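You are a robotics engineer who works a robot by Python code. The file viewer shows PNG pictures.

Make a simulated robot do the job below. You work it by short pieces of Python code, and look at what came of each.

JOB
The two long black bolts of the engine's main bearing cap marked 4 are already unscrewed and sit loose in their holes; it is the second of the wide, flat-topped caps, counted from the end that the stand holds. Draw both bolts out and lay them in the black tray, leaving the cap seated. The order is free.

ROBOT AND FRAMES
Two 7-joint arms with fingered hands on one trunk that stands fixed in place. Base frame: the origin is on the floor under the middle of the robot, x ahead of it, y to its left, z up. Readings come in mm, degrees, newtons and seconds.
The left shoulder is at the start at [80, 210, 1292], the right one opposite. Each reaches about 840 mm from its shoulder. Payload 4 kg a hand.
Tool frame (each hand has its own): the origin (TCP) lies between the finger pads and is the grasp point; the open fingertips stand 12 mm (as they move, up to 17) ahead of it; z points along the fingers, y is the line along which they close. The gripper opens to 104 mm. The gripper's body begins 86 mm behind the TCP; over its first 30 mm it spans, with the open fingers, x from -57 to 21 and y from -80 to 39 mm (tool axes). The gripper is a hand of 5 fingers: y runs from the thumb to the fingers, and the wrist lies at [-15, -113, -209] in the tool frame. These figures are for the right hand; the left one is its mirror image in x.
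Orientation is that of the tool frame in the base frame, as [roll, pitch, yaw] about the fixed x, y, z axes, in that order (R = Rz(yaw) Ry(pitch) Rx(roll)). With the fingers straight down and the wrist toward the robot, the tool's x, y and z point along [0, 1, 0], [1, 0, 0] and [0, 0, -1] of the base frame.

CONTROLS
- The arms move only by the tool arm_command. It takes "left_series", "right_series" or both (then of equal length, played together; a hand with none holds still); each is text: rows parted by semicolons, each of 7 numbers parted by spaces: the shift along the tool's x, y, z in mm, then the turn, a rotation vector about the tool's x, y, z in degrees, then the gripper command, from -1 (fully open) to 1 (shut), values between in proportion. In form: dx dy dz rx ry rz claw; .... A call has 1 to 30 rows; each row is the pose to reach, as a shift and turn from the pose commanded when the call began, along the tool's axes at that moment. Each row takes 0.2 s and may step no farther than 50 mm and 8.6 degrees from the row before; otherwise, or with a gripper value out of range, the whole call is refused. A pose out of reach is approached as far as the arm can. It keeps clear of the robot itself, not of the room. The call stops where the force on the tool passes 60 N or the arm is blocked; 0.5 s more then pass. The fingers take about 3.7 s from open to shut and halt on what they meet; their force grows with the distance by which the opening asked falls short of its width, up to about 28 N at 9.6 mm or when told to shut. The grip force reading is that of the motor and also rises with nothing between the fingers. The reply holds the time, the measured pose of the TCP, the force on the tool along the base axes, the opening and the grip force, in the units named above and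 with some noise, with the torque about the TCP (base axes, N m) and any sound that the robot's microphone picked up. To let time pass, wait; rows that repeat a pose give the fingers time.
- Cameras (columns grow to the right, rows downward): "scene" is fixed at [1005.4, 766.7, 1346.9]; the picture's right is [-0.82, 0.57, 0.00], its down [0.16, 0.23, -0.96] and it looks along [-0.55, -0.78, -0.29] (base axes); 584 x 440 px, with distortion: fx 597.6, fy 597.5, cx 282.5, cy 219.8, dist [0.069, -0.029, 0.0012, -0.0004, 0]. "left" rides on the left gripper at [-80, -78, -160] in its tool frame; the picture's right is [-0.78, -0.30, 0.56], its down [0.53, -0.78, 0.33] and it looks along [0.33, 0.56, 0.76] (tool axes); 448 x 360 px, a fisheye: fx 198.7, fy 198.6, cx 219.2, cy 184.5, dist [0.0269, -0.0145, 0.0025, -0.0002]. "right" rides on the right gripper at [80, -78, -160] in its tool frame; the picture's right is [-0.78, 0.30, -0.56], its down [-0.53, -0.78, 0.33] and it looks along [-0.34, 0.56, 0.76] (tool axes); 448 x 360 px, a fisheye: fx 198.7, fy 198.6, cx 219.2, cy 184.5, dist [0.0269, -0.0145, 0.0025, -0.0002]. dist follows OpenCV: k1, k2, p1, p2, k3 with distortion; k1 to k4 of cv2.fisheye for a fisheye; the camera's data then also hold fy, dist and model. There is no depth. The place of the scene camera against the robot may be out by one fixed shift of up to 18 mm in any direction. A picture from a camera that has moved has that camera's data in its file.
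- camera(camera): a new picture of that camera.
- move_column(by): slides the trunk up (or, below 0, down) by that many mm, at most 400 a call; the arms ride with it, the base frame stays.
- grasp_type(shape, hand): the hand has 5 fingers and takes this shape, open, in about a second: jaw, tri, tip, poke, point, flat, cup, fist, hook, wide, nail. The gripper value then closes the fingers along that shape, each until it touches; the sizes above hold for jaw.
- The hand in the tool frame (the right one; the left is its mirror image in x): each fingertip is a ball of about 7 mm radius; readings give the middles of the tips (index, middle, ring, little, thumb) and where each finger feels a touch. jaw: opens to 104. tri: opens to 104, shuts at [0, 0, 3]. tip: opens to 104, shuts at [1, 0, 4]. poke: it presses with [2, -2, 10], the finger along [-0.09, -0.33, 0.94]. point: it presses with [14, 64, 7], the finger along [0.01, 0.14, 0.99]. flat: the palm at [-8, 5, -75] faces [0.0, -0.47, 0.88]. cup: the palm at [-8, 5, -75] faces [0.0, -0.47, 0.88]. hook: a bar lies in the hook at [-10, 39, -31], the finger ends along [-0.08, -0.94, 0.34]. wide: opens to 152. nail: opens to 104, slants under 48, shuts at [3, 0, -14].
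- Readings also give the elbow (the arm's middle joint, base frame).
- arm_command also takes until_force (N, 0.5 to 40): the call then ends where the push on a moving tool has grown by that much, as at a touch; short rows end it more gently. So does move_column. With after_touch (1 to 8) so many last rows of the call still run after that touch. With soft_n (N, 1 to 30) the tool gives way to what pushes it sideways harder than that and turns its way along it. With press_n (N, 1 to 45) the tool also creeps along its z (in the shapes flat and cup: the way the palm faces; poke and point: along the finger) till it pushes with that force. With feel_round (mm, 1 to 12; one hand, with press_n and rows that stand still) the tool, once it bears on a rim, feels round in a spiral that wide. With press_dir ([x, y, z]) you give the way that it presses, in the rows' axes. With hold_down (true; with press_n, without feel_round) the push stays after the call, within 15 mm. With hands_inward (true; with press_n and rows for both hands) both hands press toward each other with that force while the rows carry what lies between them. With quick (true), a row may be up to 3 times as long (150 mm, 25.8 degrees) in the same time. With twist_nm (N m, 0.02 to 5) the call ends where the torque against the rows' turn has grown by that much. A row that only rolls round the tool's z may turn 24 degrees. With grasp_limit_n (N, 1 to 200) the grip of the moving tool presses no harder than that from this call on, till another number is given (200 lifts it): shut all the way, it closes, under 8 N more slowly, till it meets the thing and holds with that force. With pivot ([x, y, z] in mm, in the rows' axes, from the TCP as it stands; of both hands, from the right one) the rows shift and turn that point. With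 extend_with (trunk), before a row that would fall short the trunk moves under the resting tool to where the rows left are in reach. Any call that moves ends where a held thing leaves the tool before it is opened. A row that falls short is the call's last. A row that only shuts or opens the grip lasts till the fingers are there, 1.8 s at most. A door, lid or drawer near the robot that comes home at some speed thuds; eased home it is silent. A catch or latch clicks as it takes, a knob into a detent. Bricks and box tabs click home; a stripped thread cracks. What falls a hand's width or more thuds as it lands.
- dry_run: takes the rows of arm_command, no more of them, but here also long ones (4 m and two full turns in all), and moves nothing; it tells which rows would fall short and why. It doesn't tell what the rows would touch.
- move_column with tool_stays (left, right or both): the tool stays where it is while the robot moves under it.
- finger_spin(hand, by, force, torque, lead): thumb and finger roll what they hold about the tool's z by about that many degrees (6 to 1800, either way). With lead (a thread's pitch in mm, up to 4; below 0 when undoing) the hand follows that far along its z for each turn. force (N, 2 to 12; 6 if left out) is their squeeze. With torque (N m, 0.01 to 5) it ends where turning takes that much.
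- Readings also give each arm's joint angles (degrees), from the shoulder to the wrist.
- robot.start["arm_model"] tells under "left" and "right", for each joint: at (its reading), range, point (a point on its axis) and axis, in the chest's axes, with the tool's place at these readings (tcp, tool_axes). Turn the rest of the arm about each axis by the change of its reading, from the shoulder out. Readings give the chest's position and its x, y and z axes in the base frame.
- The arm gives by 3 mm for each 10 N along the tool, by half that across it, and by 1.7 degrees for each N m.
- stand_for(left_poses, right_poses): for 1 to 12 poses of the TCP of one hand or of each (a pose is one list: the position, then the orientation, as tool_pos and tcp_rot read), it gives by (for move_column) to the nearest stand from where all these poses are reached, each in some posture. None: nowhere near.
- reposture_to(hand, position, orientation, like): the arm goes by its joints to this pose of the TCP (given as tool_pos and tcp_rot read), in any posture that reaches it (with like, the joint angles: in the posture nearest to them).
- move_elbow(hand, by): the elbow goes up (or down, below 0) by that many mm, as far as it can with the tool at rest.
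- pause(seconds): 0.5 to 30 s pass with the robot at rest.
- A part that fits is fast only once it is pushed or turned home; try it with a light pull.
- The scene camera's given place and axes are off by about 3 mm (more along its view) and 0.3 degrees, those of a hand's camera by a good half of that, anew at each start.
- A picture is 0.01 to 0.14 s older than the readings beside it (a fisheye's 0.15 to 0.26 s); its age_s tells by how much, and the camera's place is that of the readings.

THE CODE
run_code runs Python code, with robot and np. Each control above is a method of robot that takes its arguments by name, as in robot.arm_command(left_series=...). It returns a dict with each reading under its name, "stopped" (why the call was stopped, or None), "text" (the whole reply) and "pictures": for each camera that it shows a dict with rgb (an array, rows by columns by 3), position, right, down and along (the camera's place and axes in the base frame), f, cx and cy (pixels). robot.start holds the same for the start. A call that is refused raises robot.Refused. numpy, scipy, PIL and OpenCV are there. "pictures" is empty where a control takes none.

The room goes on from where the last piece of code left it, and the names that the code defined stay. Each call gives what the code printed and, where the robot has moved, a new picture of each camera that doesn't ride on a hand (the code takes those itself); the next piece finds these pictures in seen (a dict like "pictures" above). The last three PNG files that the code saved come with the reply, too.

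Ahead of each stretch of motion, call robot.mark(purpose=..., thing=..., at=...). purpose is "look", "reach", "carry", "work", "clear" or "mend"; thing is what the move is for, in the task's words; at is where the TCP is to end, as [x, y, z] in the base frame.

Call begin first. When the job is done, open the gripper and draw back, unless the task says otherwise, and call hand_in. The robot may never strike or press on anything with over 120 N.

Request:
begin()

```text
The code runs in /workdir/runs/start0.
time: 0.0
left_tool_pos: [406.1, 431.4, 1213.2]
left_tcp_rot: [179.9, 0.0, 90.0]
left_contact_force: [0.5, 0.2, -0.4]
left_ft_torque: [-0.01, 0.02, -0.03]
left_gripper_width: 103.7
left_gripper_force: 0.1
left_shape: jaw
left_fingertips: [[-6.3, 58.4, 3.1], [11.5, 58.9, 4.8], [27.5, 59.0, -0.1], [42.0, 57.1, -19.7], [-0.2, -59.1, 1.9]]
left_joint angles: [72.6, 66.8, -28.8, 103.3, 64.2, -113.9, 1.2]
left_elbow: [152.5, 468.4, 1157.8]
right_tool_pos: [593.1, -10.8, 1198.8]
right_tcp_rot: [-179.9, 0.0, 90.2]
right_contact_force: [0.5, -0.3, -0.2]
right_ft_torque: [0.0, -0.03, 0.0]
right_gripper_width: 103.8
right_gripper_force: 0.0
right_shape: jaw
right_fingertips: [[5.9, 57.6, 3.4], [-11.4, 58.6, 4.2], [-27.7, 60.3, 0.4], [-42.5, 56.1, -18.5], [-0.3, -59.5, 1.6]]
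right_joint angles: [-10.8, 70.1, -22.3, 75.3, 6.3, -108.8, 29.3]
right_elbow: [353.4, -165.2, 1172.6]
trunk travel left (down, up): [-667.0, 173.0]
chest position: [3.0, 2.1, 1292.7]
chest axes: [[1.0, 0.0002, -0.0026], [-0.0002, 1.0, -0.0015], [0.0026, 0.0015, 1.0]]
at 0 s; pictures: scene
```

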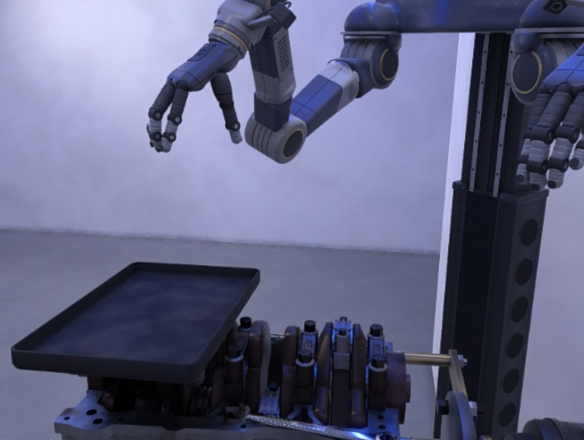

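```python
from PIL import Image
import cv2, json
def save(name, rgb, k=2):
    im=Image.fromarray(rgb)
    if k!=1: im=im.resize((int(im.width*k),int(im.height*k)),Image.LANCZOS)
    im.save(name)
P={}
for c in ['scene','left','right']:
    r=robot.camera(camera=c)
    P[c]=r['pictures'][c]
    print(c,{k:v for k,v in P[c].items() if k!='rgb'})
    save(c+'.png',P[c]['rgb'],2.5)
print(robot.start['arm_model'])
print(robot.start.keys())
```

```text
scene {'position': array([1005.4,  766.7, 1346.9]), 'right': array([-0.8187,  0.5742,  0.    ]), 'down': array([ 0.1641,  0.234 , -0.9583]), 'along': array([-0.5502, -0.7846, -0.2858]), 'f': 597.6, 'cx': 282.5, 'cy': 219.8, 'fy': 597.5, 'dist': array([ 0.069 , -0.029 ,  0.0012, -0.0004,  0.    ]), 'model': 'radial', 'age_s': 0.095}
left {'position': array([ 328. ,  353.2, 1373.8]), 'right': array([-0.2962, -0.777 , -0.5554]), 'down': array([-0.778 ,  0.5336, -0.3316]), 'along': array([ 0.554 ,  0.3339, -0.7626]), 'f': 198.7, 'cx': 219.2, 'cy': 184.5, 'fy': 198.6, 'dist': array([ 0.0269, -0.0145,  0.0025, -0.0002]), 'model': 'fisheye', 'age_s': 0.194}
right {'position': array([ 514.7,   69.5, 1358.4]), 'right': array([ 0.297 , -0.7752,  0.5575]), 'down': array([-0.7768, -0.5357, -0.3311]), 'along': array([ 0.5553, -0.3347, -0.7613]), 'f': 198.7, 'cx': 219.2, 'cy': 184.5, 'fy': 198.6, 'dist': array([ 0.0269, -0.0145,  0.0025, -0.0002]), 'model': 'fisheye', 'age_s': 0.215}
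{'left': {'at': [72.63, 66.77, -28.81, 103.28, 64.17, -113.86, 1.24], 'range': [[-107.0, 107.0], [-66.0, 124.0], [-147.0, 147.0], [2.0, 147.0], [-164.0, 164.0], [-115.0, 115.0], [-172.0, 172.0]], 'point': [[76.4, 208.0, 70.6], [76.6, 208.1, 0.6], [101.4, 287.1, -34.7], [148.0, 467.7, -133.3], [186.4, 447.7, -45.3], [284.9, 443.2, 133.3], [327.3, 443.4, 77.6]], 'axis': [[-0.0026, -0.0015, 1.0], [0.9544, -0.2986, 0.0021], [-0.2754, -0.8775, 0.3925], [0.7806, -0.4425, -0.4415], [-0.4828, 0.0217, -0.8755], [-0.0171, -0.9997, -0.0154], [-0.6054, -0.0019, 0.7959]], 'slides': [False, False, False, False, False, False, False], 'tcp': [399.3, 428.7, -75.5], 'tool_axes': [[-0.0001, 1.0, 0.0023], [1.0, 0.0, 0.0045], [0.0045, 0.0023, -1.0]]}, 'right': {'at': [-10.82, 70.09, -22.31, 75.31, 6.33, -108.77, 29.27], 'range': [[-107.0, 107.0], [-66.0, 124.0], [-147.0, 147.0], [2.0, 147.0], [-164.0, 164.0], [-115.0, 115.0], [-172.0, 172.0]], 'point': [[76.4, -212.0, 70.0], [76.6, -211.9, 0.0], [159.8, -195.9, -30.4], [349.2, -167.4, -118.8], [376.9, -124.3, -35.1], [471.3, -30.1, 119.3], [513.6, -30.0, 63.6]], 'axis': [[0.0026, 0.0015, -1.0], [0.1878, -0.9822, -0.0009], [0.9244, 0.1771, -0.3378], [0.2998, -0.8849, 0.3564], [0.4625, 0.4616, 0.757], [0.3899, -0.8727, 0.2939], [0.6051, 0.0022, -0.7962]], 'slides': [False, False, False, False, False, False, False], 'tcp': [585.6, -14.6, -89.4], 'tool_axes': [[-0.0007, 1.0, 0.0023], [1.0, 0.0007, 0.0041], [0.0041, 0.0023, -1.0]]}}
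dict_keys(['stopped', 'text', 'time', 'left_tool_pos', 'left_tcp_rot', 'left_contact_force', 'left_ft_torque', 'left_gripper_width', 'left_gripper_force', 'left_shape', 'left_fingertips', 'left_joint angles', 'left_elbow', 'right_tool_pos', 'right_tcp_rot', 'right_contact_force', 'right_ft_torque', 'right_gripper_width', 'right_gripper_force', 'right_shape', 'right_fingertips', 'right_joint angles', 'right_elbow', 'trunk travel left (down, up)', 'chest position', 'chest axes', 'pictures', 'arm_model'])
at 0 s; pictures: scene.png, left.png, right.png
```

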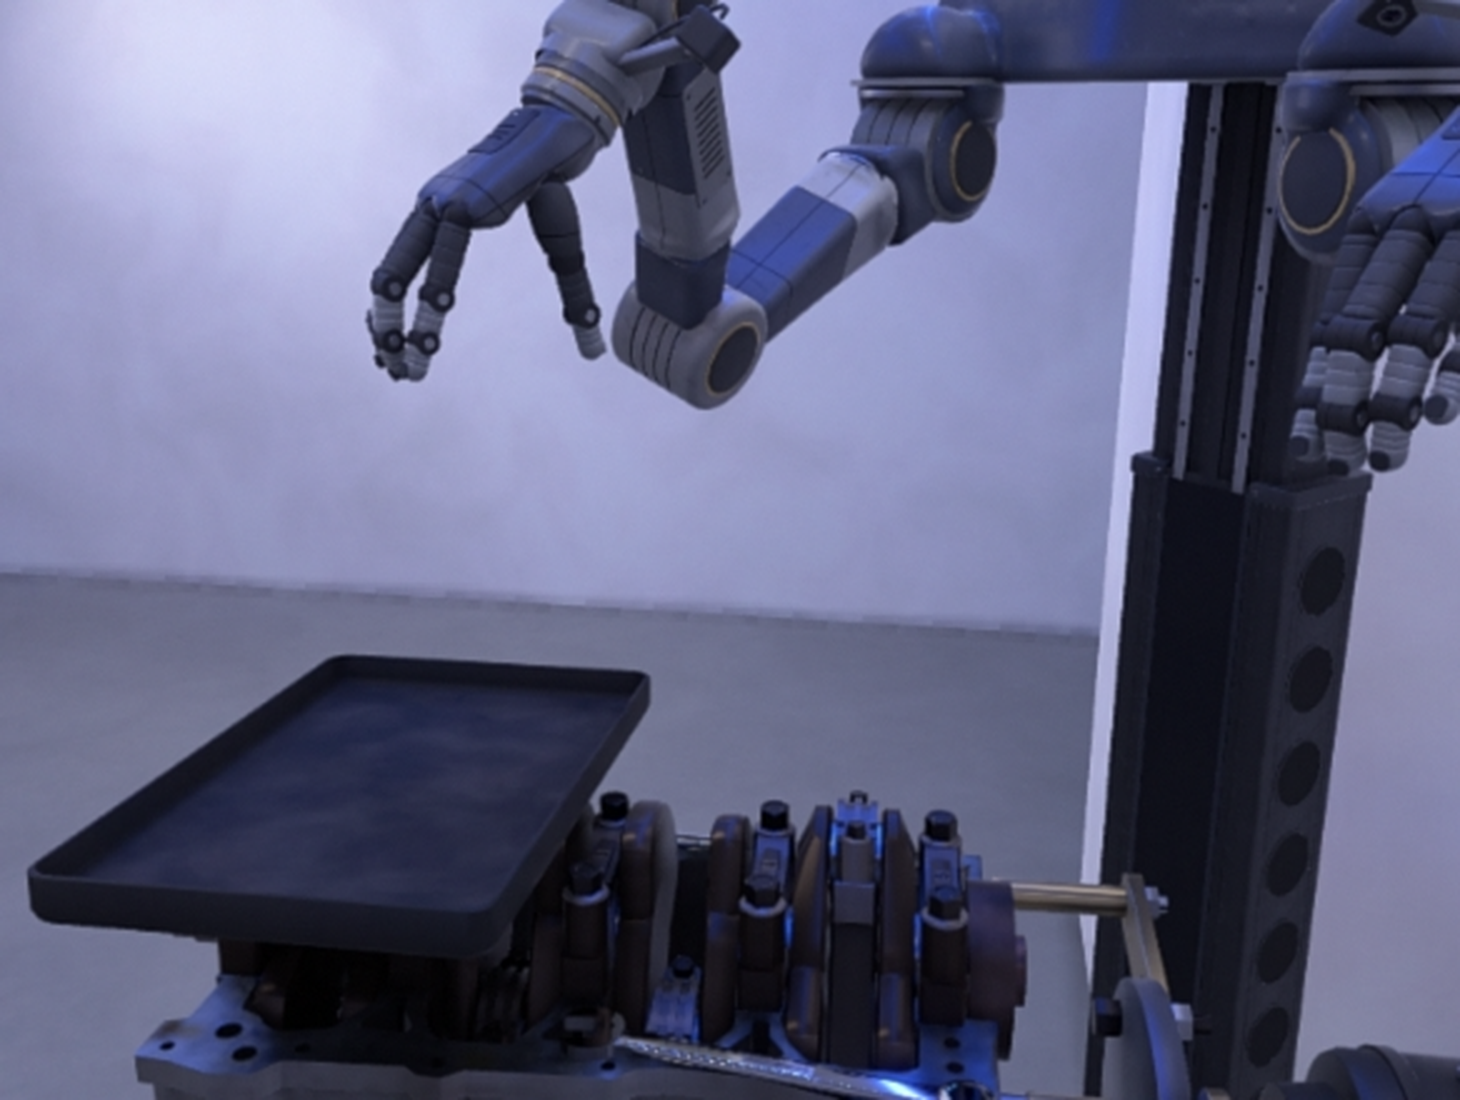

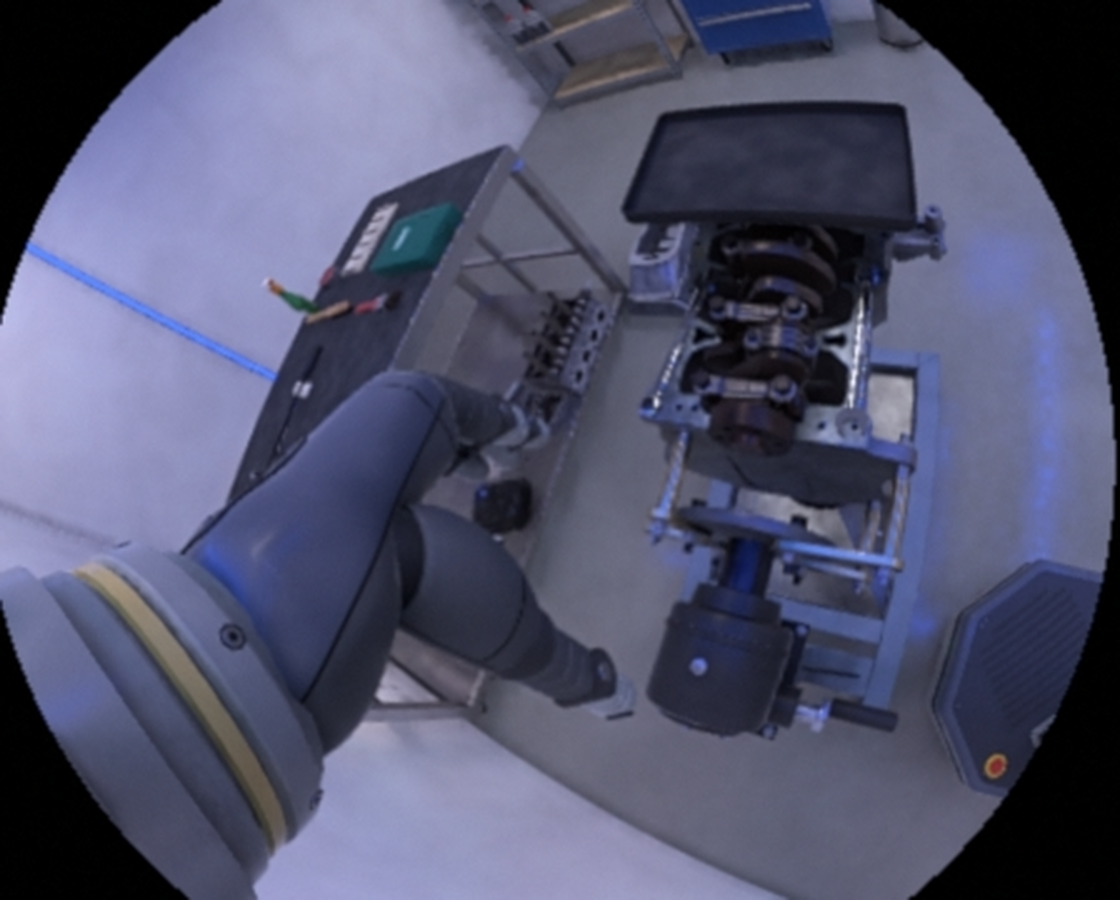

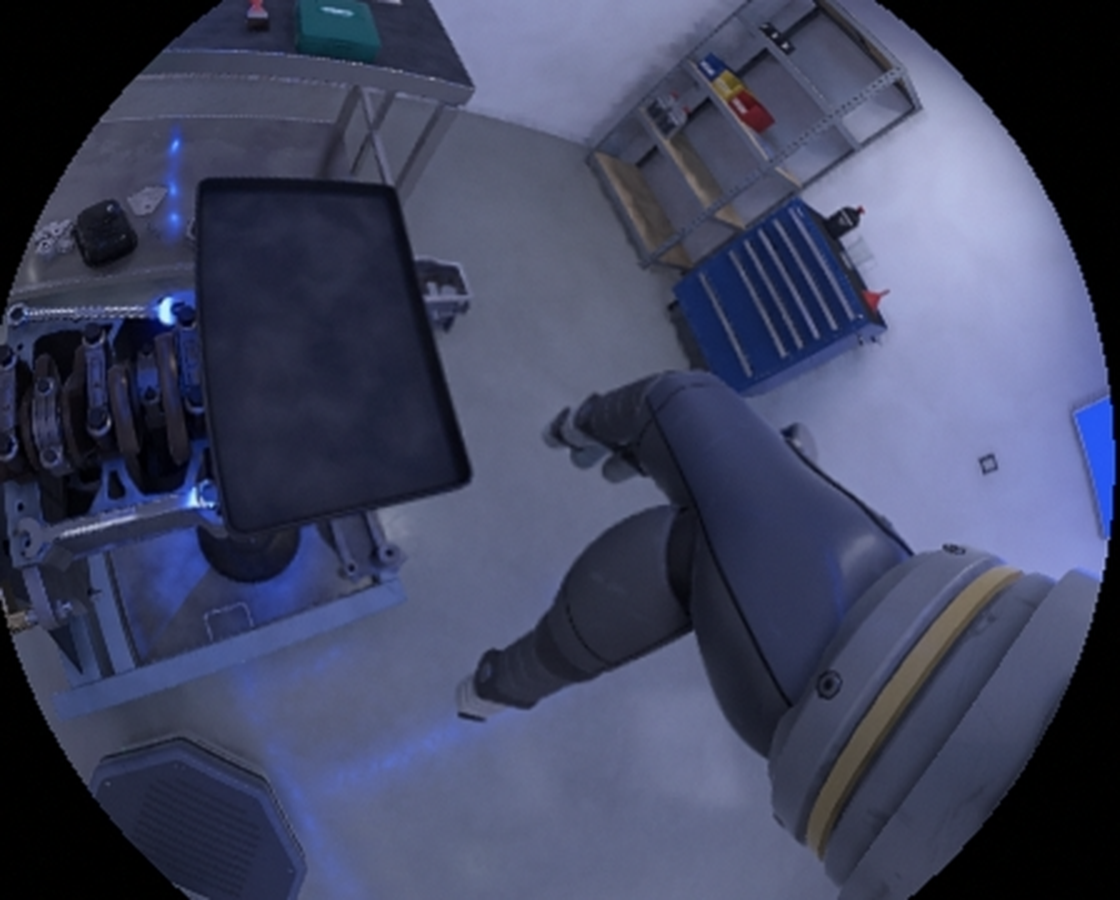

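```python
def ray(p,u,v):
    K=np.array([[p['f'],0,p['cx']],[0,p.get('fy',p['f']),p['cy']],[0,0,1.]])
    pt=np.array([[[u,v]]],float)
    if p['model']=='fisheye': n=cv2.fisheye.undistortPoints(pt,K,np.array(p['dist'],float))[0,0]
    else: n=cv2.undistortPoints(pt,K,np.array(p['dist'],float))[0,0]
    d=n[0]*np.array(p['right'])+n[1]*np.array(p['down'])+np.array(p['along'])
    return np.array(p['position'],float), d/np.linalg.norm(d)
def proj(p,X):
    X=np.atleast_2d(np.array(X,float))-np.array(p['position'])
    c=np.stack([X@p['right'],X@p['down'],X@p['along']],1)
    K=np.array([[p['f'],0,p['cx']],[0,p.get('fy',p['f']),p['cy']],[0,0,1.]])
    if p['model']=='fisheye':
        r=np.hypot(c[:,0],c[:,1]); th=np.arctan2(r,c[:,2]); k=p['dist']
        td=th*(1+k[0]*th**2+k[1]*th**4+k[2]*th**6+k[3]*th**8)
        s=td/np.maximum(r,1e-9)
        return np.stack([K[0,0]*c[:,0]*s+K[0,2],K[1,1]*c[:,1]*s+K[1,2]],1)
    return cv2.projectPoints(c.reshape(-1,1,3),np.zeros(3),np.zeros(3),K,np.array(p['dist'],float))[0].reshape(-1,2)
def tri(obs):
    A=np.zeros((3,3));b=np.zeros(3);R=[]
    for p,u,v in obs:
        o,d=ray(p,u,v);M=np.eye(3)-np.outer(d,d);A+=M;b+=M@o;R.append((o,d,M))
    X=np.linalg.solve(A,b)
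    return X,[round(float(np.linalg.norm(M@(X-o))),1) for o,d,M in R]
def onz(p,u,v,z):
    o,d=ray(p,u,v);return o+d*(z-o[2])/d[2]
def avgpic(c,n=8):
    ps=[robot.camera(camera=c)['pictures'][c] for i in range(n)]
    p=dict(ps[-1]);p['rgb']=np.mean([q['rgb'].astype(float) for q in ps],0)
    p['position']=np.mean([q['position'] for q in ps],0)
    return p
from PIL import ImageDraw
def crop(name,p,box,k=8,gamma=0.6,grid=10,pts=None):
    x0,y0,x1,y1=box
    a=np.array(p['rgb'],float)[y0:y1,x0:x1]/255
    a=cv2.resize(a,None,fx=k,fy=k,interpolation=cv2.INTER_CUBIC).clip(0,1)**gamma
    im=Image.fromarray((a*255).astype(np.uint8));d=ImageDraw.Draw(im)
    for x in range((x0//grid+1)*grid,x1,grid):
        X=(x-x0+.5)*k;d.line([(X,0),(X,8)],fill='yellow');d.text((X+2,8),str(x),fill='yellow')
    for y in range((y0//grid+1)*grid,y1,grid):
        Y=(y-y0+.5)*k;d.line([(0,Y),(8,Y)],fill='yellow');d.text((10,Y-4),str(y),fill='yellow')
    if pts is not None:
        for u,v in pts:
            X=(u-x0+.5)*k;Y=(v-y0+.5)*k;d.ellipse([X-1.5,Y-1.5,X+1.5,Y+1.5],fill='red')
    im.save(name)
A={c:avgpic(c) for c in ['scene','left','right']}
crop('s.png',A['scene'],(210,300,420,440),6)
crop('l.png',A['left'],(260,80,370,190),10)
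crop('r.png',A['right'],(0,110,110,230),9)
print(robot.camera(camera='scene')['text'])
```

```text
taken
at 0 s; pictures: s.png, l.png, r.png
```

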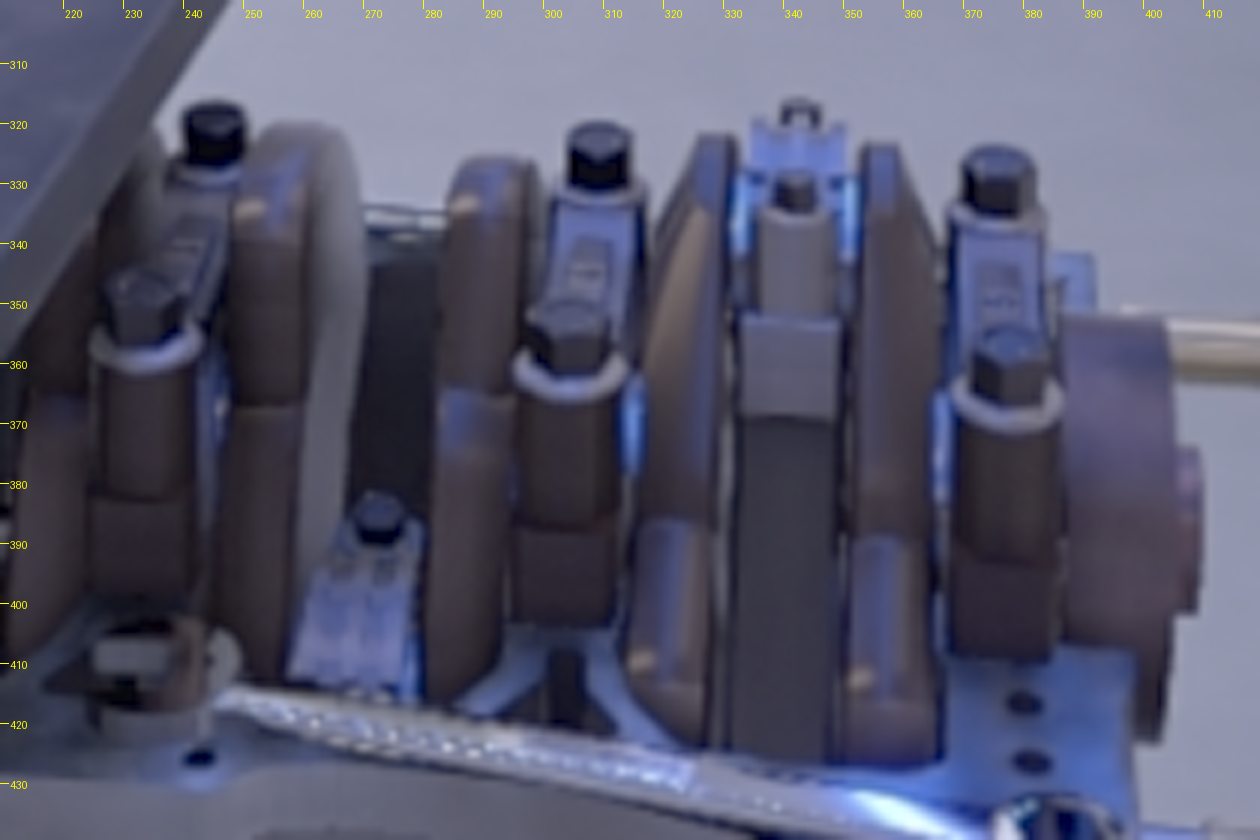

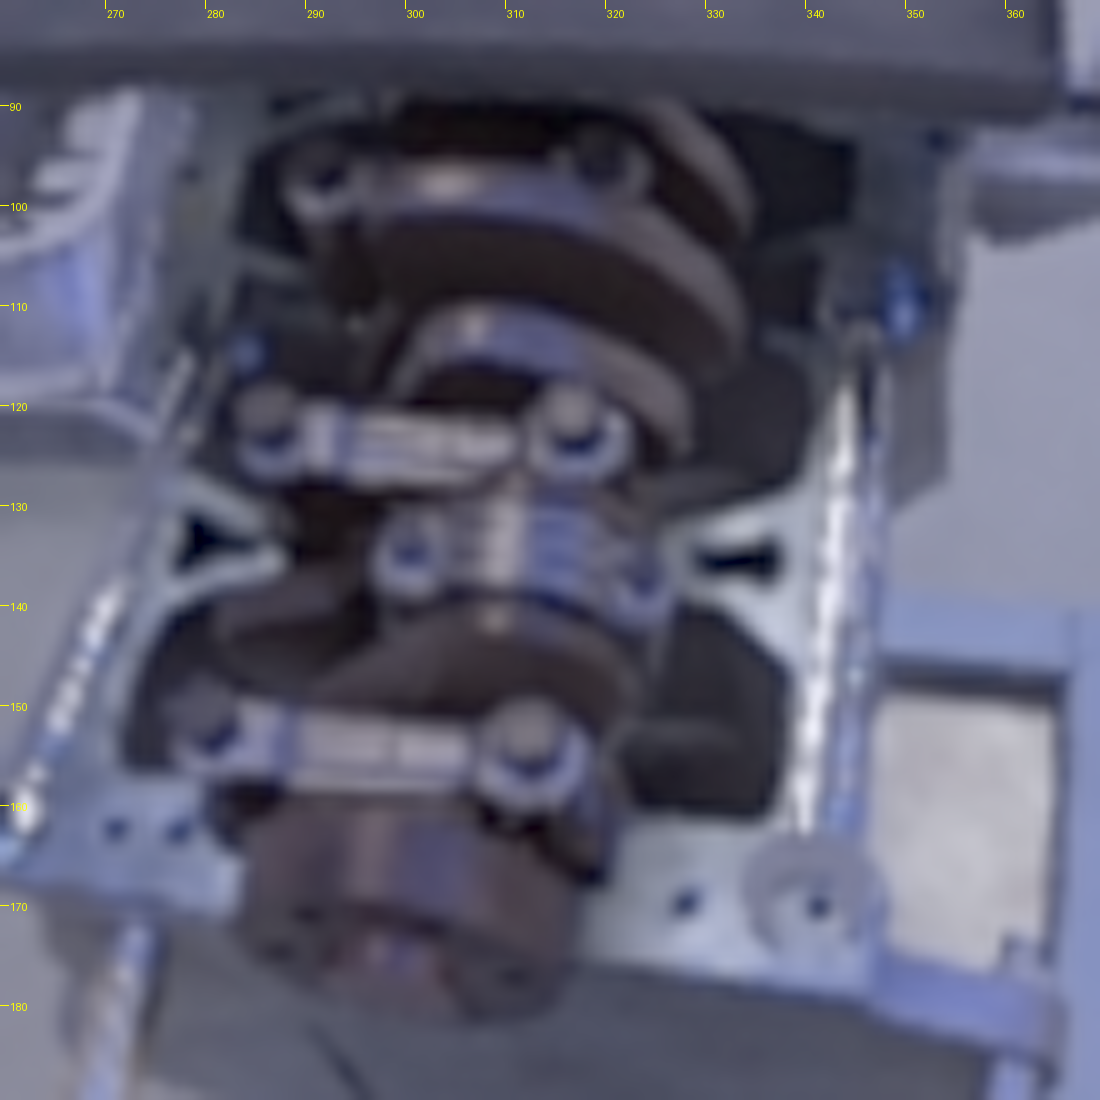

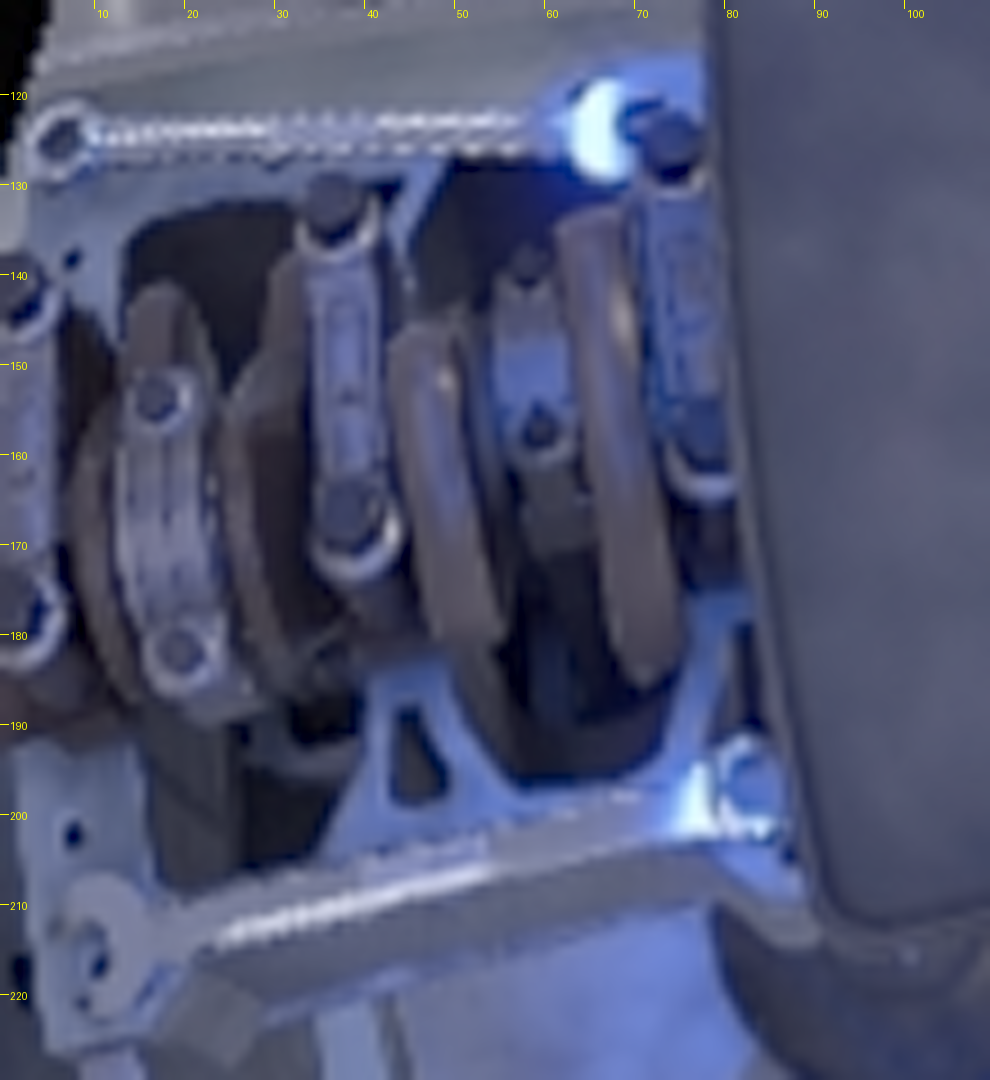

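```python
S,L,Rr=A['scene'],A['left'],A['right']
pts={
'4far':[(S,303.8,352.5),(L,286.2,120.2),(Rr,36.3,131.6)],
'4near':[(S,309.4,322.7),(L,316.6,120.3),(Rr,38,166)],
'5far':[(S,377.8,356.5),(L,279.8,150.2),(Rr,1.5,141)],
'5near':[(S,375.7,326.3),(L,312.4,152.5),(Rr,1,177)],
'3far':[(S,233.3,348),(L,291.5,95),(Rr,74,125)],
'3near':[(S,245.2,319),(L,319.5,94.5),(Rr,78,157)],
'rodfar':[(S,342,329.5),(L,300.3,133.5),(Rr,16.8,153.5)],
'rodnear':[(S,343,317.5),(L,323.5,137),(Rr,19.3,182)],
}
for k,o in pts.items():
    X,e=tri(o);print(k,X.round(1),e,'| LR',*[np.round(x,1) for x in tri(o[1:])],'| SL',tri(o[:2])[0].round(1),'| SR',tri([o[0],o[2]])[0].round(1))
tr={'c1':[(S,28/2.5,872/2.5),(L,660/2.5,113/2.5),(Rr,393/2.5,185/2.5)],
'c2':[(S,338/2.5,655/2.5),(L,905/2.5,104/2.5),(Rr,471/2.5,482/2.5)],
'c3':[(S,650/2.5,673/2.5),(L,917/2.5,222/2.5),(Rr,230/2.5,532/2.5)],
'c4':[(S,485/2.5,915/2.5),(L,622/2.5,210/2.5),(Rr,197/2.5,179/2.5)]}
for k,o in tr.items():
    X,e=tri(o);print(k,X.round(1),e,tri(o[1:]))
```

```text
4far [ 635.4  293.9 1012.1] [7.8, 2.8, 5.7] | LR [ 630.9  296.4 1013.8] [1.2 1.2] | SL [ 639.2  292.6 1010.8] | SR [ 635.2  291.8 1013.1]
4near [ 586.9  240.6 1012.7] [7.6, 3.4, 4.9] | LR [ 583.3  243.6 1013.1] [0.9 0.9] | SL [ 589.9  238.9 1011.2] | SR [ 587.1  238.5 1014.5]
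5far [ 575.2  346.1 1012.2] [5.6, 3.7, 3.4] | LR [ 573.5  348.9 1011.1] [1.8 1.8] | SL [ 578.   346.4 1012.1] | SR [ 574.6  342.8 1012.9]
5near [ 526.9  292.7 1012.5] [6.1, 4.2, 3.2] | LR [ 525.   295.8 1010.5] [1.5 1.5] | SL [ 529.2  292.6 1011.9] | SR [ 526.9  289.4 1014. ]
3far [ 694.5  240.6 1011.4] [8.5, 2.1, 6.8] | LR [ 687.8  243.  1014.6] [0.9 0.9] | SL [ 698.5  237.9 1010.2] | SR [ 694.7  239.7 1012.6]
3near [ 645.8  188.1 1011.7] [9.3, 3.8, 6.1] | LR [ 640.6  191.5 1012.6] [0. 0.] | SL [ 649.   184.7 1009.9] | SR [ 646.6  187.1 1014.1]
rodfar [ 576.7  289.4 1021. ] [7.2, 4.0, 4.0] | LR [ 574.1  292.6 1020.1] [0.9 0.9] | SL [ 579.4  288.6 1019.8] | SR [ 576.9  286.4 1022.7]
rodnear [ 543.3  253.1 1012.3] [7.6, 4.6, 4.0] | LR [ 540.7  256.6 1010.4] [1.1 1.1] | SL [ 545.9  252.2 1011.1] | SR [ 543.7  250.  1014.6]
c1 [ 911.1  183.5 1051.5] [9.0, 2.5, 7.3] (array([ 898.83827788,  185.68535541, 1054.78534074]), [0.8, 0.8])
c2 [ 701.8  -26.8 1031.1] [10.1, 3.3, 8.1] (array([ 691.34208757,  -18.71937711, 1037.29813727]), [0.7, 0.7])
c3 [ 570.5  105.2 1033.8] [9.0, 6.3, 4.7] (array([ 567.32344065,  108.48330471, 1031.37442772]), [2.7, 2.7])
c4 [ 778.5  311.3 1052.1] [7.7, 0.9, 8.1] (array([ 767.11840001,  311.0376186 , 1058.65881899]), [1.3, 1.3])
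at 0 s; pictures: none, as the robot has not moved
```

```python
from scipy.spatial.transform import Rotation as Rot, Slerp
def RM(rpy): return Rot.from_euler('xyz',rpy,degrees=True).as_matrix()
def RPY(R): return Rot.from_matrix(R).as_euler('xyz',degrees=True)
last=robot.start
def pose(r=None):
    r=r or last
    return np.array(r['left_tool_pos'],float),RM(r['left_tcp_rot'])
def rows_for(poses,base):
    p0,R0=base;out=[]
    for p,R,g in poses:
        d=R0.T@(np.array(p)-p0);rv=Rot.from_matrix(R0.T@R).as_rotvec(degrees=True)
        out.append(' '.join('%.3f'%x for x in [*d,*rv,g]))
    return '; '.join(out)
Rg=RM([180,0,138])
r=robot.dry_run(left_series=rows_for([([631,296,1070],Rg,0),([631,296,1012],Rg,0),([631,296,1170],Rg,0),([730,160,1170],Rg,0),([730,160,1035],Rg,0),([583,243,1100],Rg,0),([583,243,1012],Rg,0),([583,243,1170],Rg,0)],pose()))
print(r['text'])
print(robot.stand_for(left_poses=[[631,296,1012,180,0,138],[631,296,1180,180,0,138],[583,243,1180,180,0,138],[750,130,1035,180,0,138]])['text'])
crop('s.png',S,(0,250,280,440),5,grid=20)
crop('l.png',L,(240,30,380,100),9)
crop('r.png',Rr,(70,60,200,220),7)
```

```text
every row is in reach
left fingertips at the last pose, as now bent (base frame): [[624.0, 282.0, 1168.0], [613.0, 294.0, 1167.0], [601.0, 306.0, 1171.0], [587.0, 314.0, 1190.0], [542.0, 199.0, 1169.0]]
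by: None
at 0 s; pictures: scene, s.png, l.png, r.png
```

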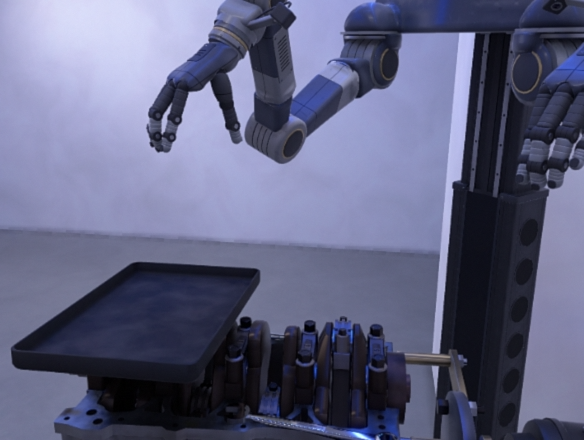

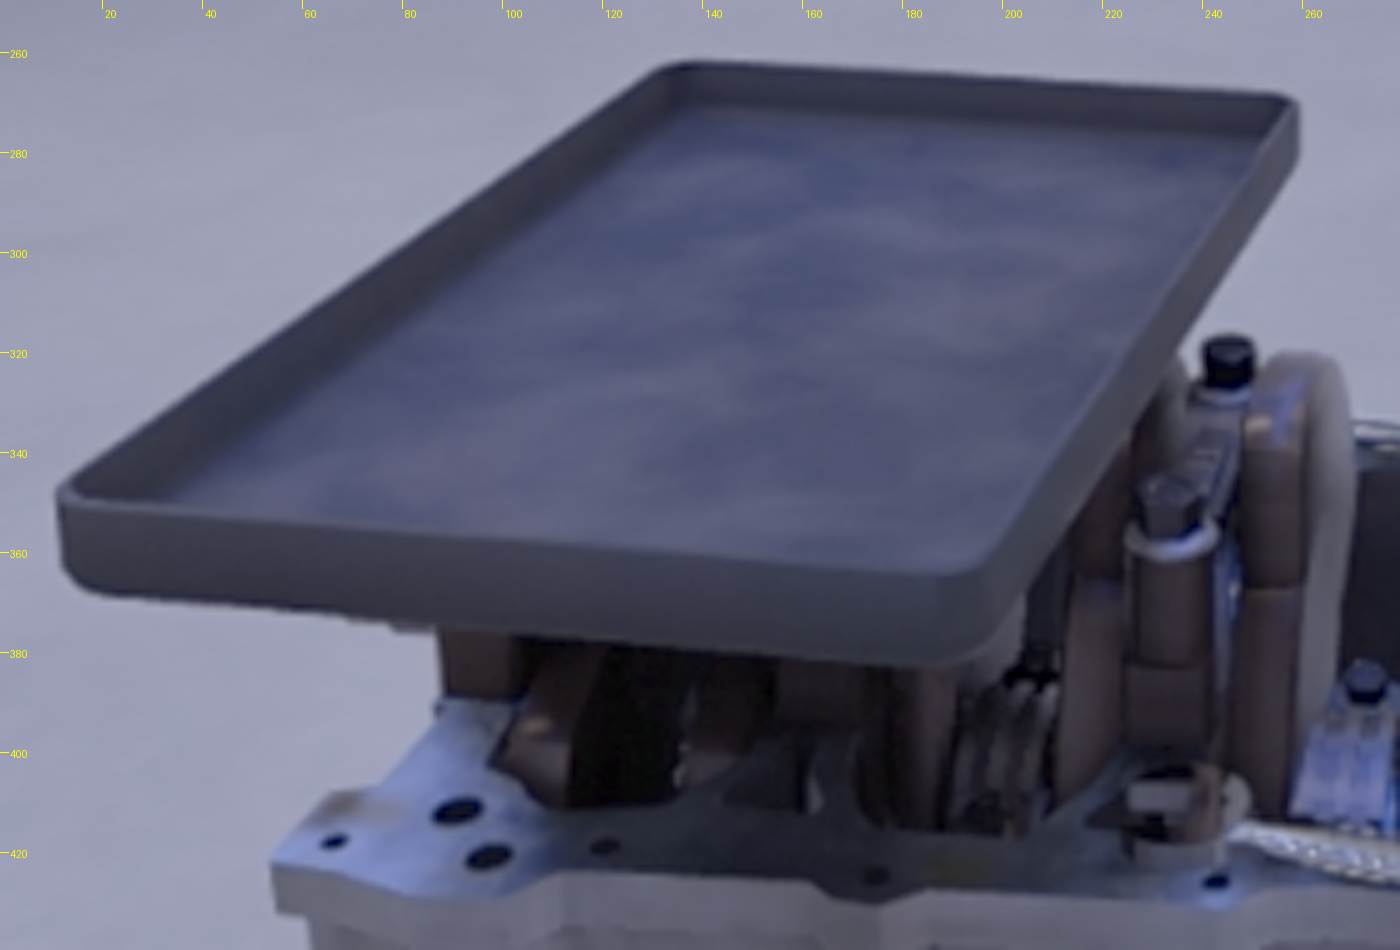

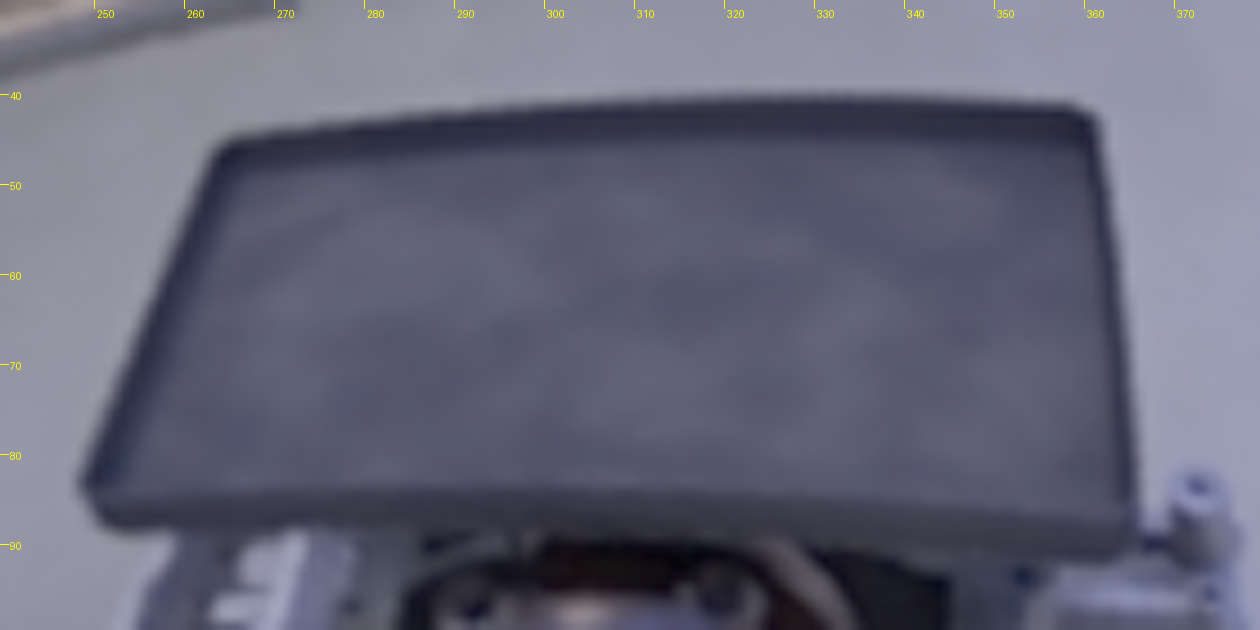

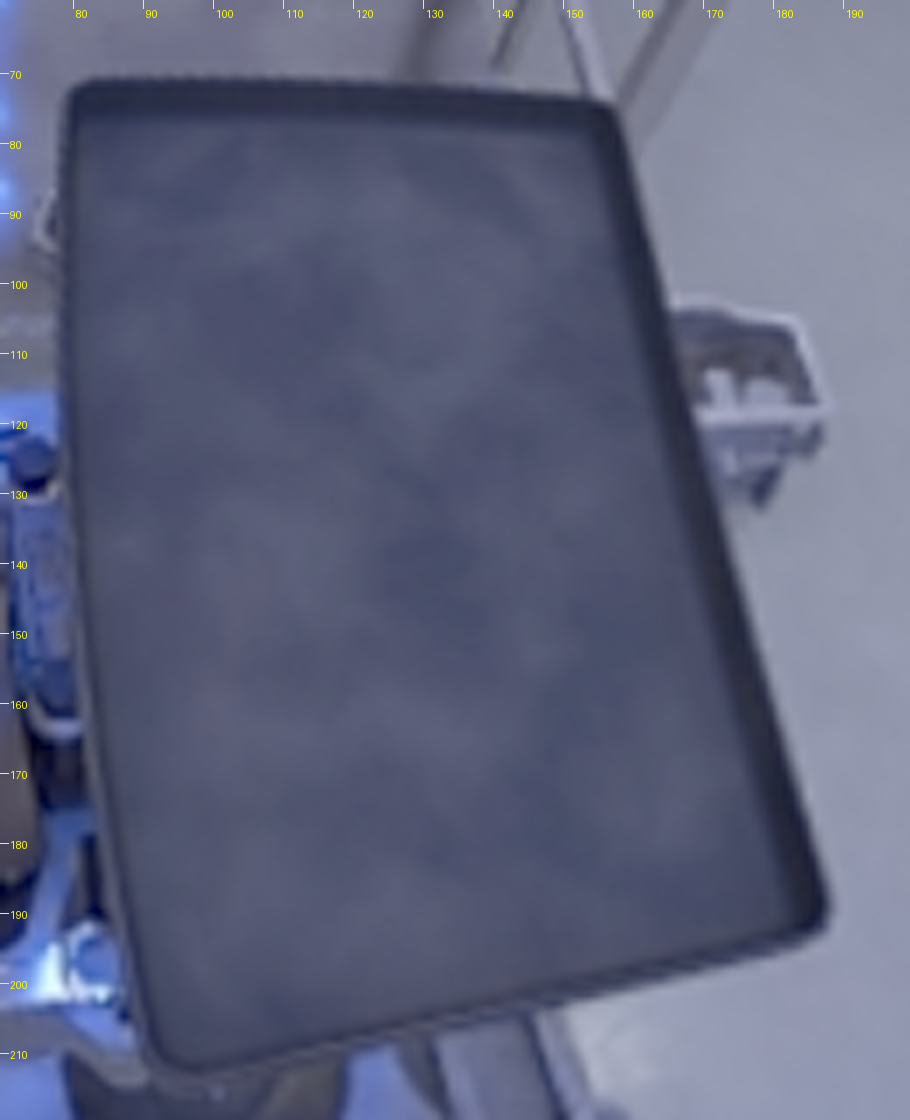

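```python
from scipy.optimize import least_squares
am=robot.start['arm_model']['left']
def fk(q,r=None):
    r=r or last
    T=np.eye(4);pts=[]
    for i in range(7):
        a=np.array(am['axis'][i]);a=a/np.linalg.norm(a);p=np.array(am['point'][i])
        pts.append((T@np.r_[p,1])[:3])
        Rm=Rot.from_rotvec(a*np.radians(q[i]-am['at'][i])).as_matrix()
        M=np.eye(4);M[:3,:3]=Rm;M[:3,3]=p-Rm@p;T=T@M
    C=np.array(r['chest axes']).T;c=np.array(r['chest position'])
    return c+C@(T@np.r_[am['tcp'],1])[:3], C@T[:3,:3]@np.array(am['tool_axes']).T, [c+C@p for p in pts]
lo,hi=np.array(am['range']).T
def ik(p,R,q0):
    def f(q):
        pp,RR,_=fk(q);return np.r_[pp-p,3*Rot.from_matrix(RR.T@R).as_rotvec(degrees=True),0.02*(q-q0)]
    s=least_squares(f,np.clip(q0,lo+.01,hi-.01),bounds=(lo,hi));return s.x,np.linalg.norm(s.fun[:6])
q=np.array(am['at'])
for p,y in [([631,296,1070],138),([631,296,1012],138),([631,296,1150],138),([730,160,1150],138),([730,160,1035],138),([730,160,1150],100),([730,160,1035],100),([583,243,1012],138),([583,243,1150],138)]:
    q,e=ik(np.array(p),RM([180,0,y]),q);pp=fk(q)[2];print(p,y,q.round(0),round(e,1),'elbow',pp[3].round(0),'wrist',pp[5].round(0))
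# scene shift
obs=list(pts.values())+list(tr.values())
def f(x):
    S2=dict(S);S2['position']=S['position']+x;res=[]
    for o in obs:
        oo=[(S2,)+o[0][1:]]+o[1:];X,_=tri(oo)
        for p,u,v in oo: res+=list(proj(p,X)[0]-[u,v])
    return np.r_[res,x/10]
s=least_squares(f,np.zeros(3));print(s.x,np.std(s.fun))
S2=dict(S);S2['position']=S['position']+s.x
for k,o in {**pts,**tr}.items(): print(k,*[np.round(z,1) for z in tri([(S2,)+o[0][1:]]+o[1:])])
pr=np.array(last['right_tool_pos']);Rr_=RM(last['right_tcp_rot']);pl,Rl=pose()
tips=[pr+Rr_@np.array(t) for t in last['right_fingertips']]
crop('s.png',S2,(135,105,255,165),10,pts=proj(S2,tips))
tips=[pl+Rl@np.array(t) for t in last['left_fingertips']]
crop('s2.png',S2,(500,130,584,200),10,pts=proj(S2,tips))
```

```text
[631, 296, 1070] 138 [ 29.  65. -53.  71.  16. -98.  64.] 0.0 elbow [ 304.  354. 1154.] wrist [ 544.  222. 1279.]
[631, 296, 1012] 138 [ 30.  59. -56.  70.  12. -92.  66.] 0.0 elbow [ 288.  350. 1127.] wrist [ 544.  222. 1221.]
[631, 296, 1150] 138 [  27.   74.  -49.   70.   20. -106.   60.] 0.0 elbow [ 327.  354. 1199.] wrist [ 544.  222. 1359.]
[730, 160, 1150] 138 [ -4.  89. -50.  23.  18. -89.  65.] 0.0 elbow [ 380.  206. 1277.] wrist [ 643.   86. 1359.]
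[730, 160, 1035] 138 [ -3.  78. -52.  24.  16. -80.  72.] 0.0 elbow [ 371.  210. 1217.] wrist [ 643.   86. 1244.]
[730, 160, 1150] 100 [ 10.  82. -47.  43.  32. -80.  31.] 0.0 elbow [ 368.  275. 1238.] wrist [ 616.  155. 1359.]
[730, 160, 1035] 100 [ 11.  70. -50.  44.  27. -69.  34.] 0.0 elbow [ 349.  278. 1179.] wrist [ 616.  155. 1244.]
[583, 243, 1012] 138 [  26.   50.  -52.   83.    4. -102.   68.] 0.0 elbow [ 272.  322. 1091.] wrist [ 496.  169. 1221.]
[583, 243, 1150] 138 [  -0.   58.   -8.   83.  -25. -115.   38.] 0.0 elbow [ 323.  211. 1117.] wrist [ 496.  169. 1359.]
[-18.38187195  -4.20149115  -8.60398087] 0.6221231379833175
4far [ 631.5  296.6 1012.9] [0.4 1.2 1.3]
4near [ 583.4  243.5 1013. ] [0.1 0.8 0.9]
5far [ 572.6  348.7 1012.5] [0.9 1.9 2.1]
5near [ 524.4  295.5 1012.2] [0.7 1.6 1.7]
3far [ 689.1  243.3 1012.9] [0.5 1.2 1.2]
3near [ 641.   191.2 1012.7] [0.9 0.5 0.5]
rodfar [ 573.7  292.2 1021.1] [0.4 1.  1. ]
rodnear [ 540.4  256.  1012.1] [0.9 1.5 1.2]
c1 [ 899.9  185.7 1054. ] [0.2 0.9 0.8]
c2 [ 694.6  -21.1 1033.7] [1.1 1.4 1.7]
c3 [ 566.5  108.7 1034. ] [1.  3.  2.8]
c4 [ 771.7  313.1 1053.7] [2.1 3.4 1.9]
at 0 s; pictures: s.png, s2.png
```

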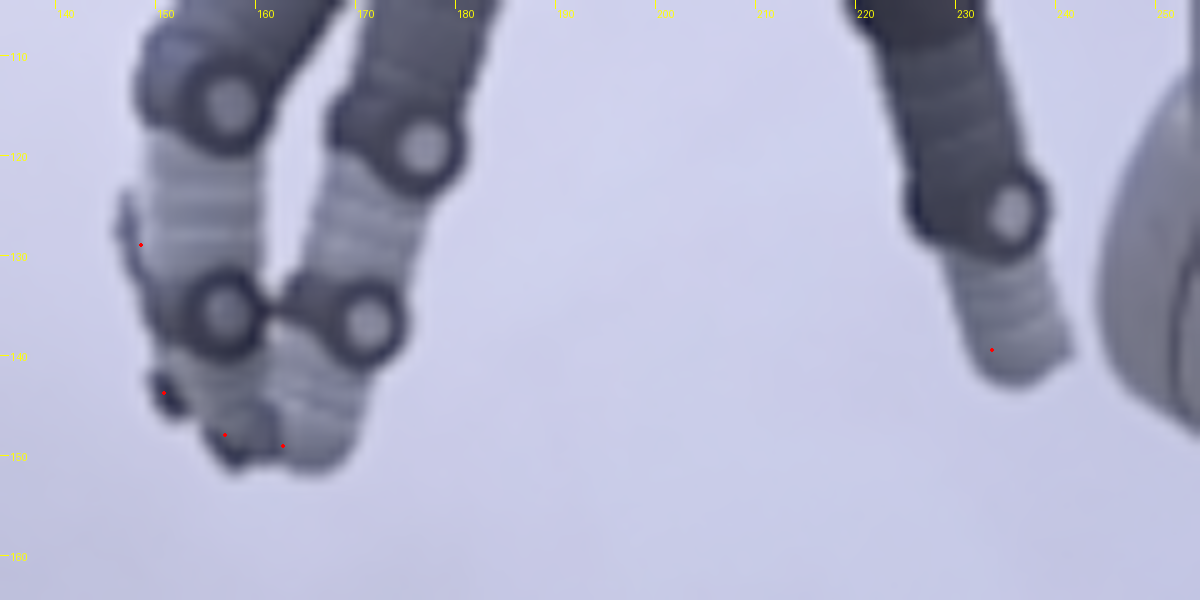

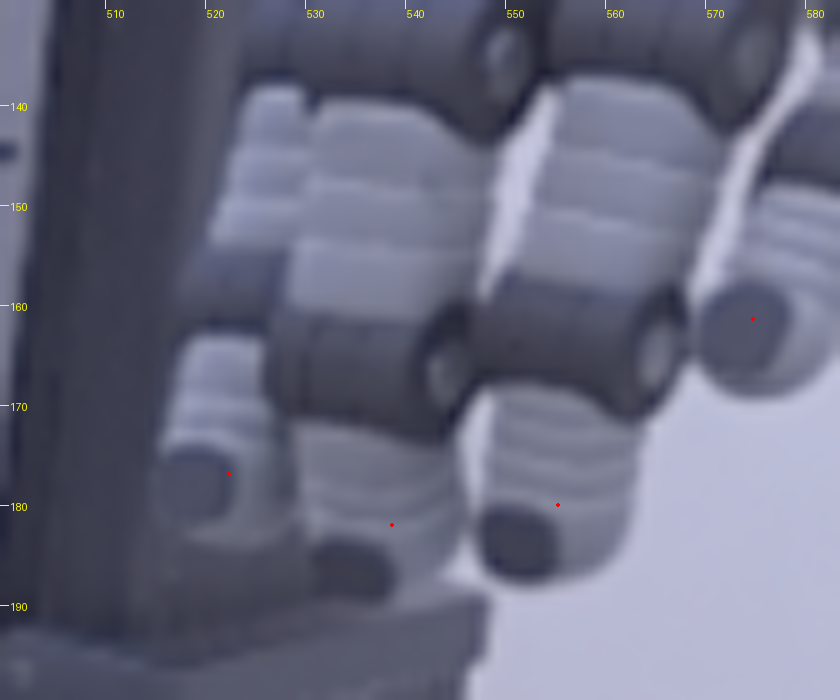

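```python
def G(w): return float(np.clip(1-2*w/104,-1,1))
def show(r):
    print('stopped:',r['stopped'])
    print('\n'.join(l for l in r['text'].split('\n') if not l.startswith(('right_','chest axes','trunk'))))
def send(poses,base=None,**kw):
    global last,cmd
    r=robot.arm_command(left_series=rows_for(poses,base or cmd),**kw);last=r
    cmd=(np.array(poses[-1][0],float),poses[-1][1]) if r['stopped'] is None else pose(r)
    show(r);return r
def ease(n):
    t=np.arange(1,n+1)/n;return t*t*(3-2*t)
def bez(cs,t):
    cs=[np.array(c,float) for c in cs]
    while len(cs)>1: cs=[a*(1-t)+b*t for a,b in zip(cs,cs[1:])]
    return cs[0]
def path(cs,R0,R1,g,n):
    sl=Slerp([0,1],Rot.from_matrix([R0,R1]))
    return [(bez(cs,t),sl(min(t,1)).as_matrix(),g) for t in ease(n)]
Rg=RM([180,0,137.7])
H=np.array([631.,296.5,1052])
robot.mark(purpose='reach',thing='far long black bolt of main bearing cap 4',at=[631,296,1013])
last=robot.grasp_type(shape='tip',hand='left');show(last)
cmd=pose()
send(path([cmd[0],[600,315,1170],H],cmd[1],Rg,G(32),14))
L1=avgpic('left');S1=avgpic('scene')
crop('l.png',L1,(160,110,360,290),6);crop('s.png',S1,(230,220,420,400),6)
```

```text
stopped: None
time: 0.9
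left_tool_pos: [406.2, 431.0, 1213.4]
left_tcp_rot: [-180.0, 0.1, 90.0]
left_contact_force: [-0.2, -0.3, -0.5]
left_ft_torque: [0.01, 0.05, 0.0]
left_gripper_width: 103.6
left_gripper_force: 0.0
left_shape: tip
left_fingertips: [[-1.3, 58.4, 2.4], [9.1, -2.9, -42.7], [25.2, -7.3, -50.1], [36.6, -9.9, -55.2], [-0.2, -59.1, 1.9]]
left_joint angles: [72.6, 66.8, -28.8, 103.3, 64.2, -113.9, 1.3]
left_elbow: [152.5, 468.4, 1157.8]
chest position: [2.9, 2.1, 1292.7]
stopped: None
time: 4.7
left_tool_pos: [629.3, 298.8, 1053.3]
left_tcp_rot: [179.9, 0.0, 137.4]
left_contact_force: [0.0, -0.1, -0.5]
left_ft_torque: [0.02, -0.03, -0.01]
left_gripper_width: 34.4
left_gripper_force: 0.0
left_shape: tip
left_fingertips: [[-0.4, 22.6, 4.0], [8.7, -4.3, -47.3], [24.9, -6.8, -54.5], [36.0, -8.0, -62.3], [0.0, -24.2, 3.1]]
left_joint angles: [34.1, 68.2, -64.4, 72.9, 24.3, -95.1, 70.3]
left_elbow: [298.8, 382.2, 1174.2]
left joints allow a turn about the tool's z of: [130.0, -70.0]
chest position: [4.2, 1.2, 1292.0]
at 5 s; pictures: scene, l.png, s.png
```

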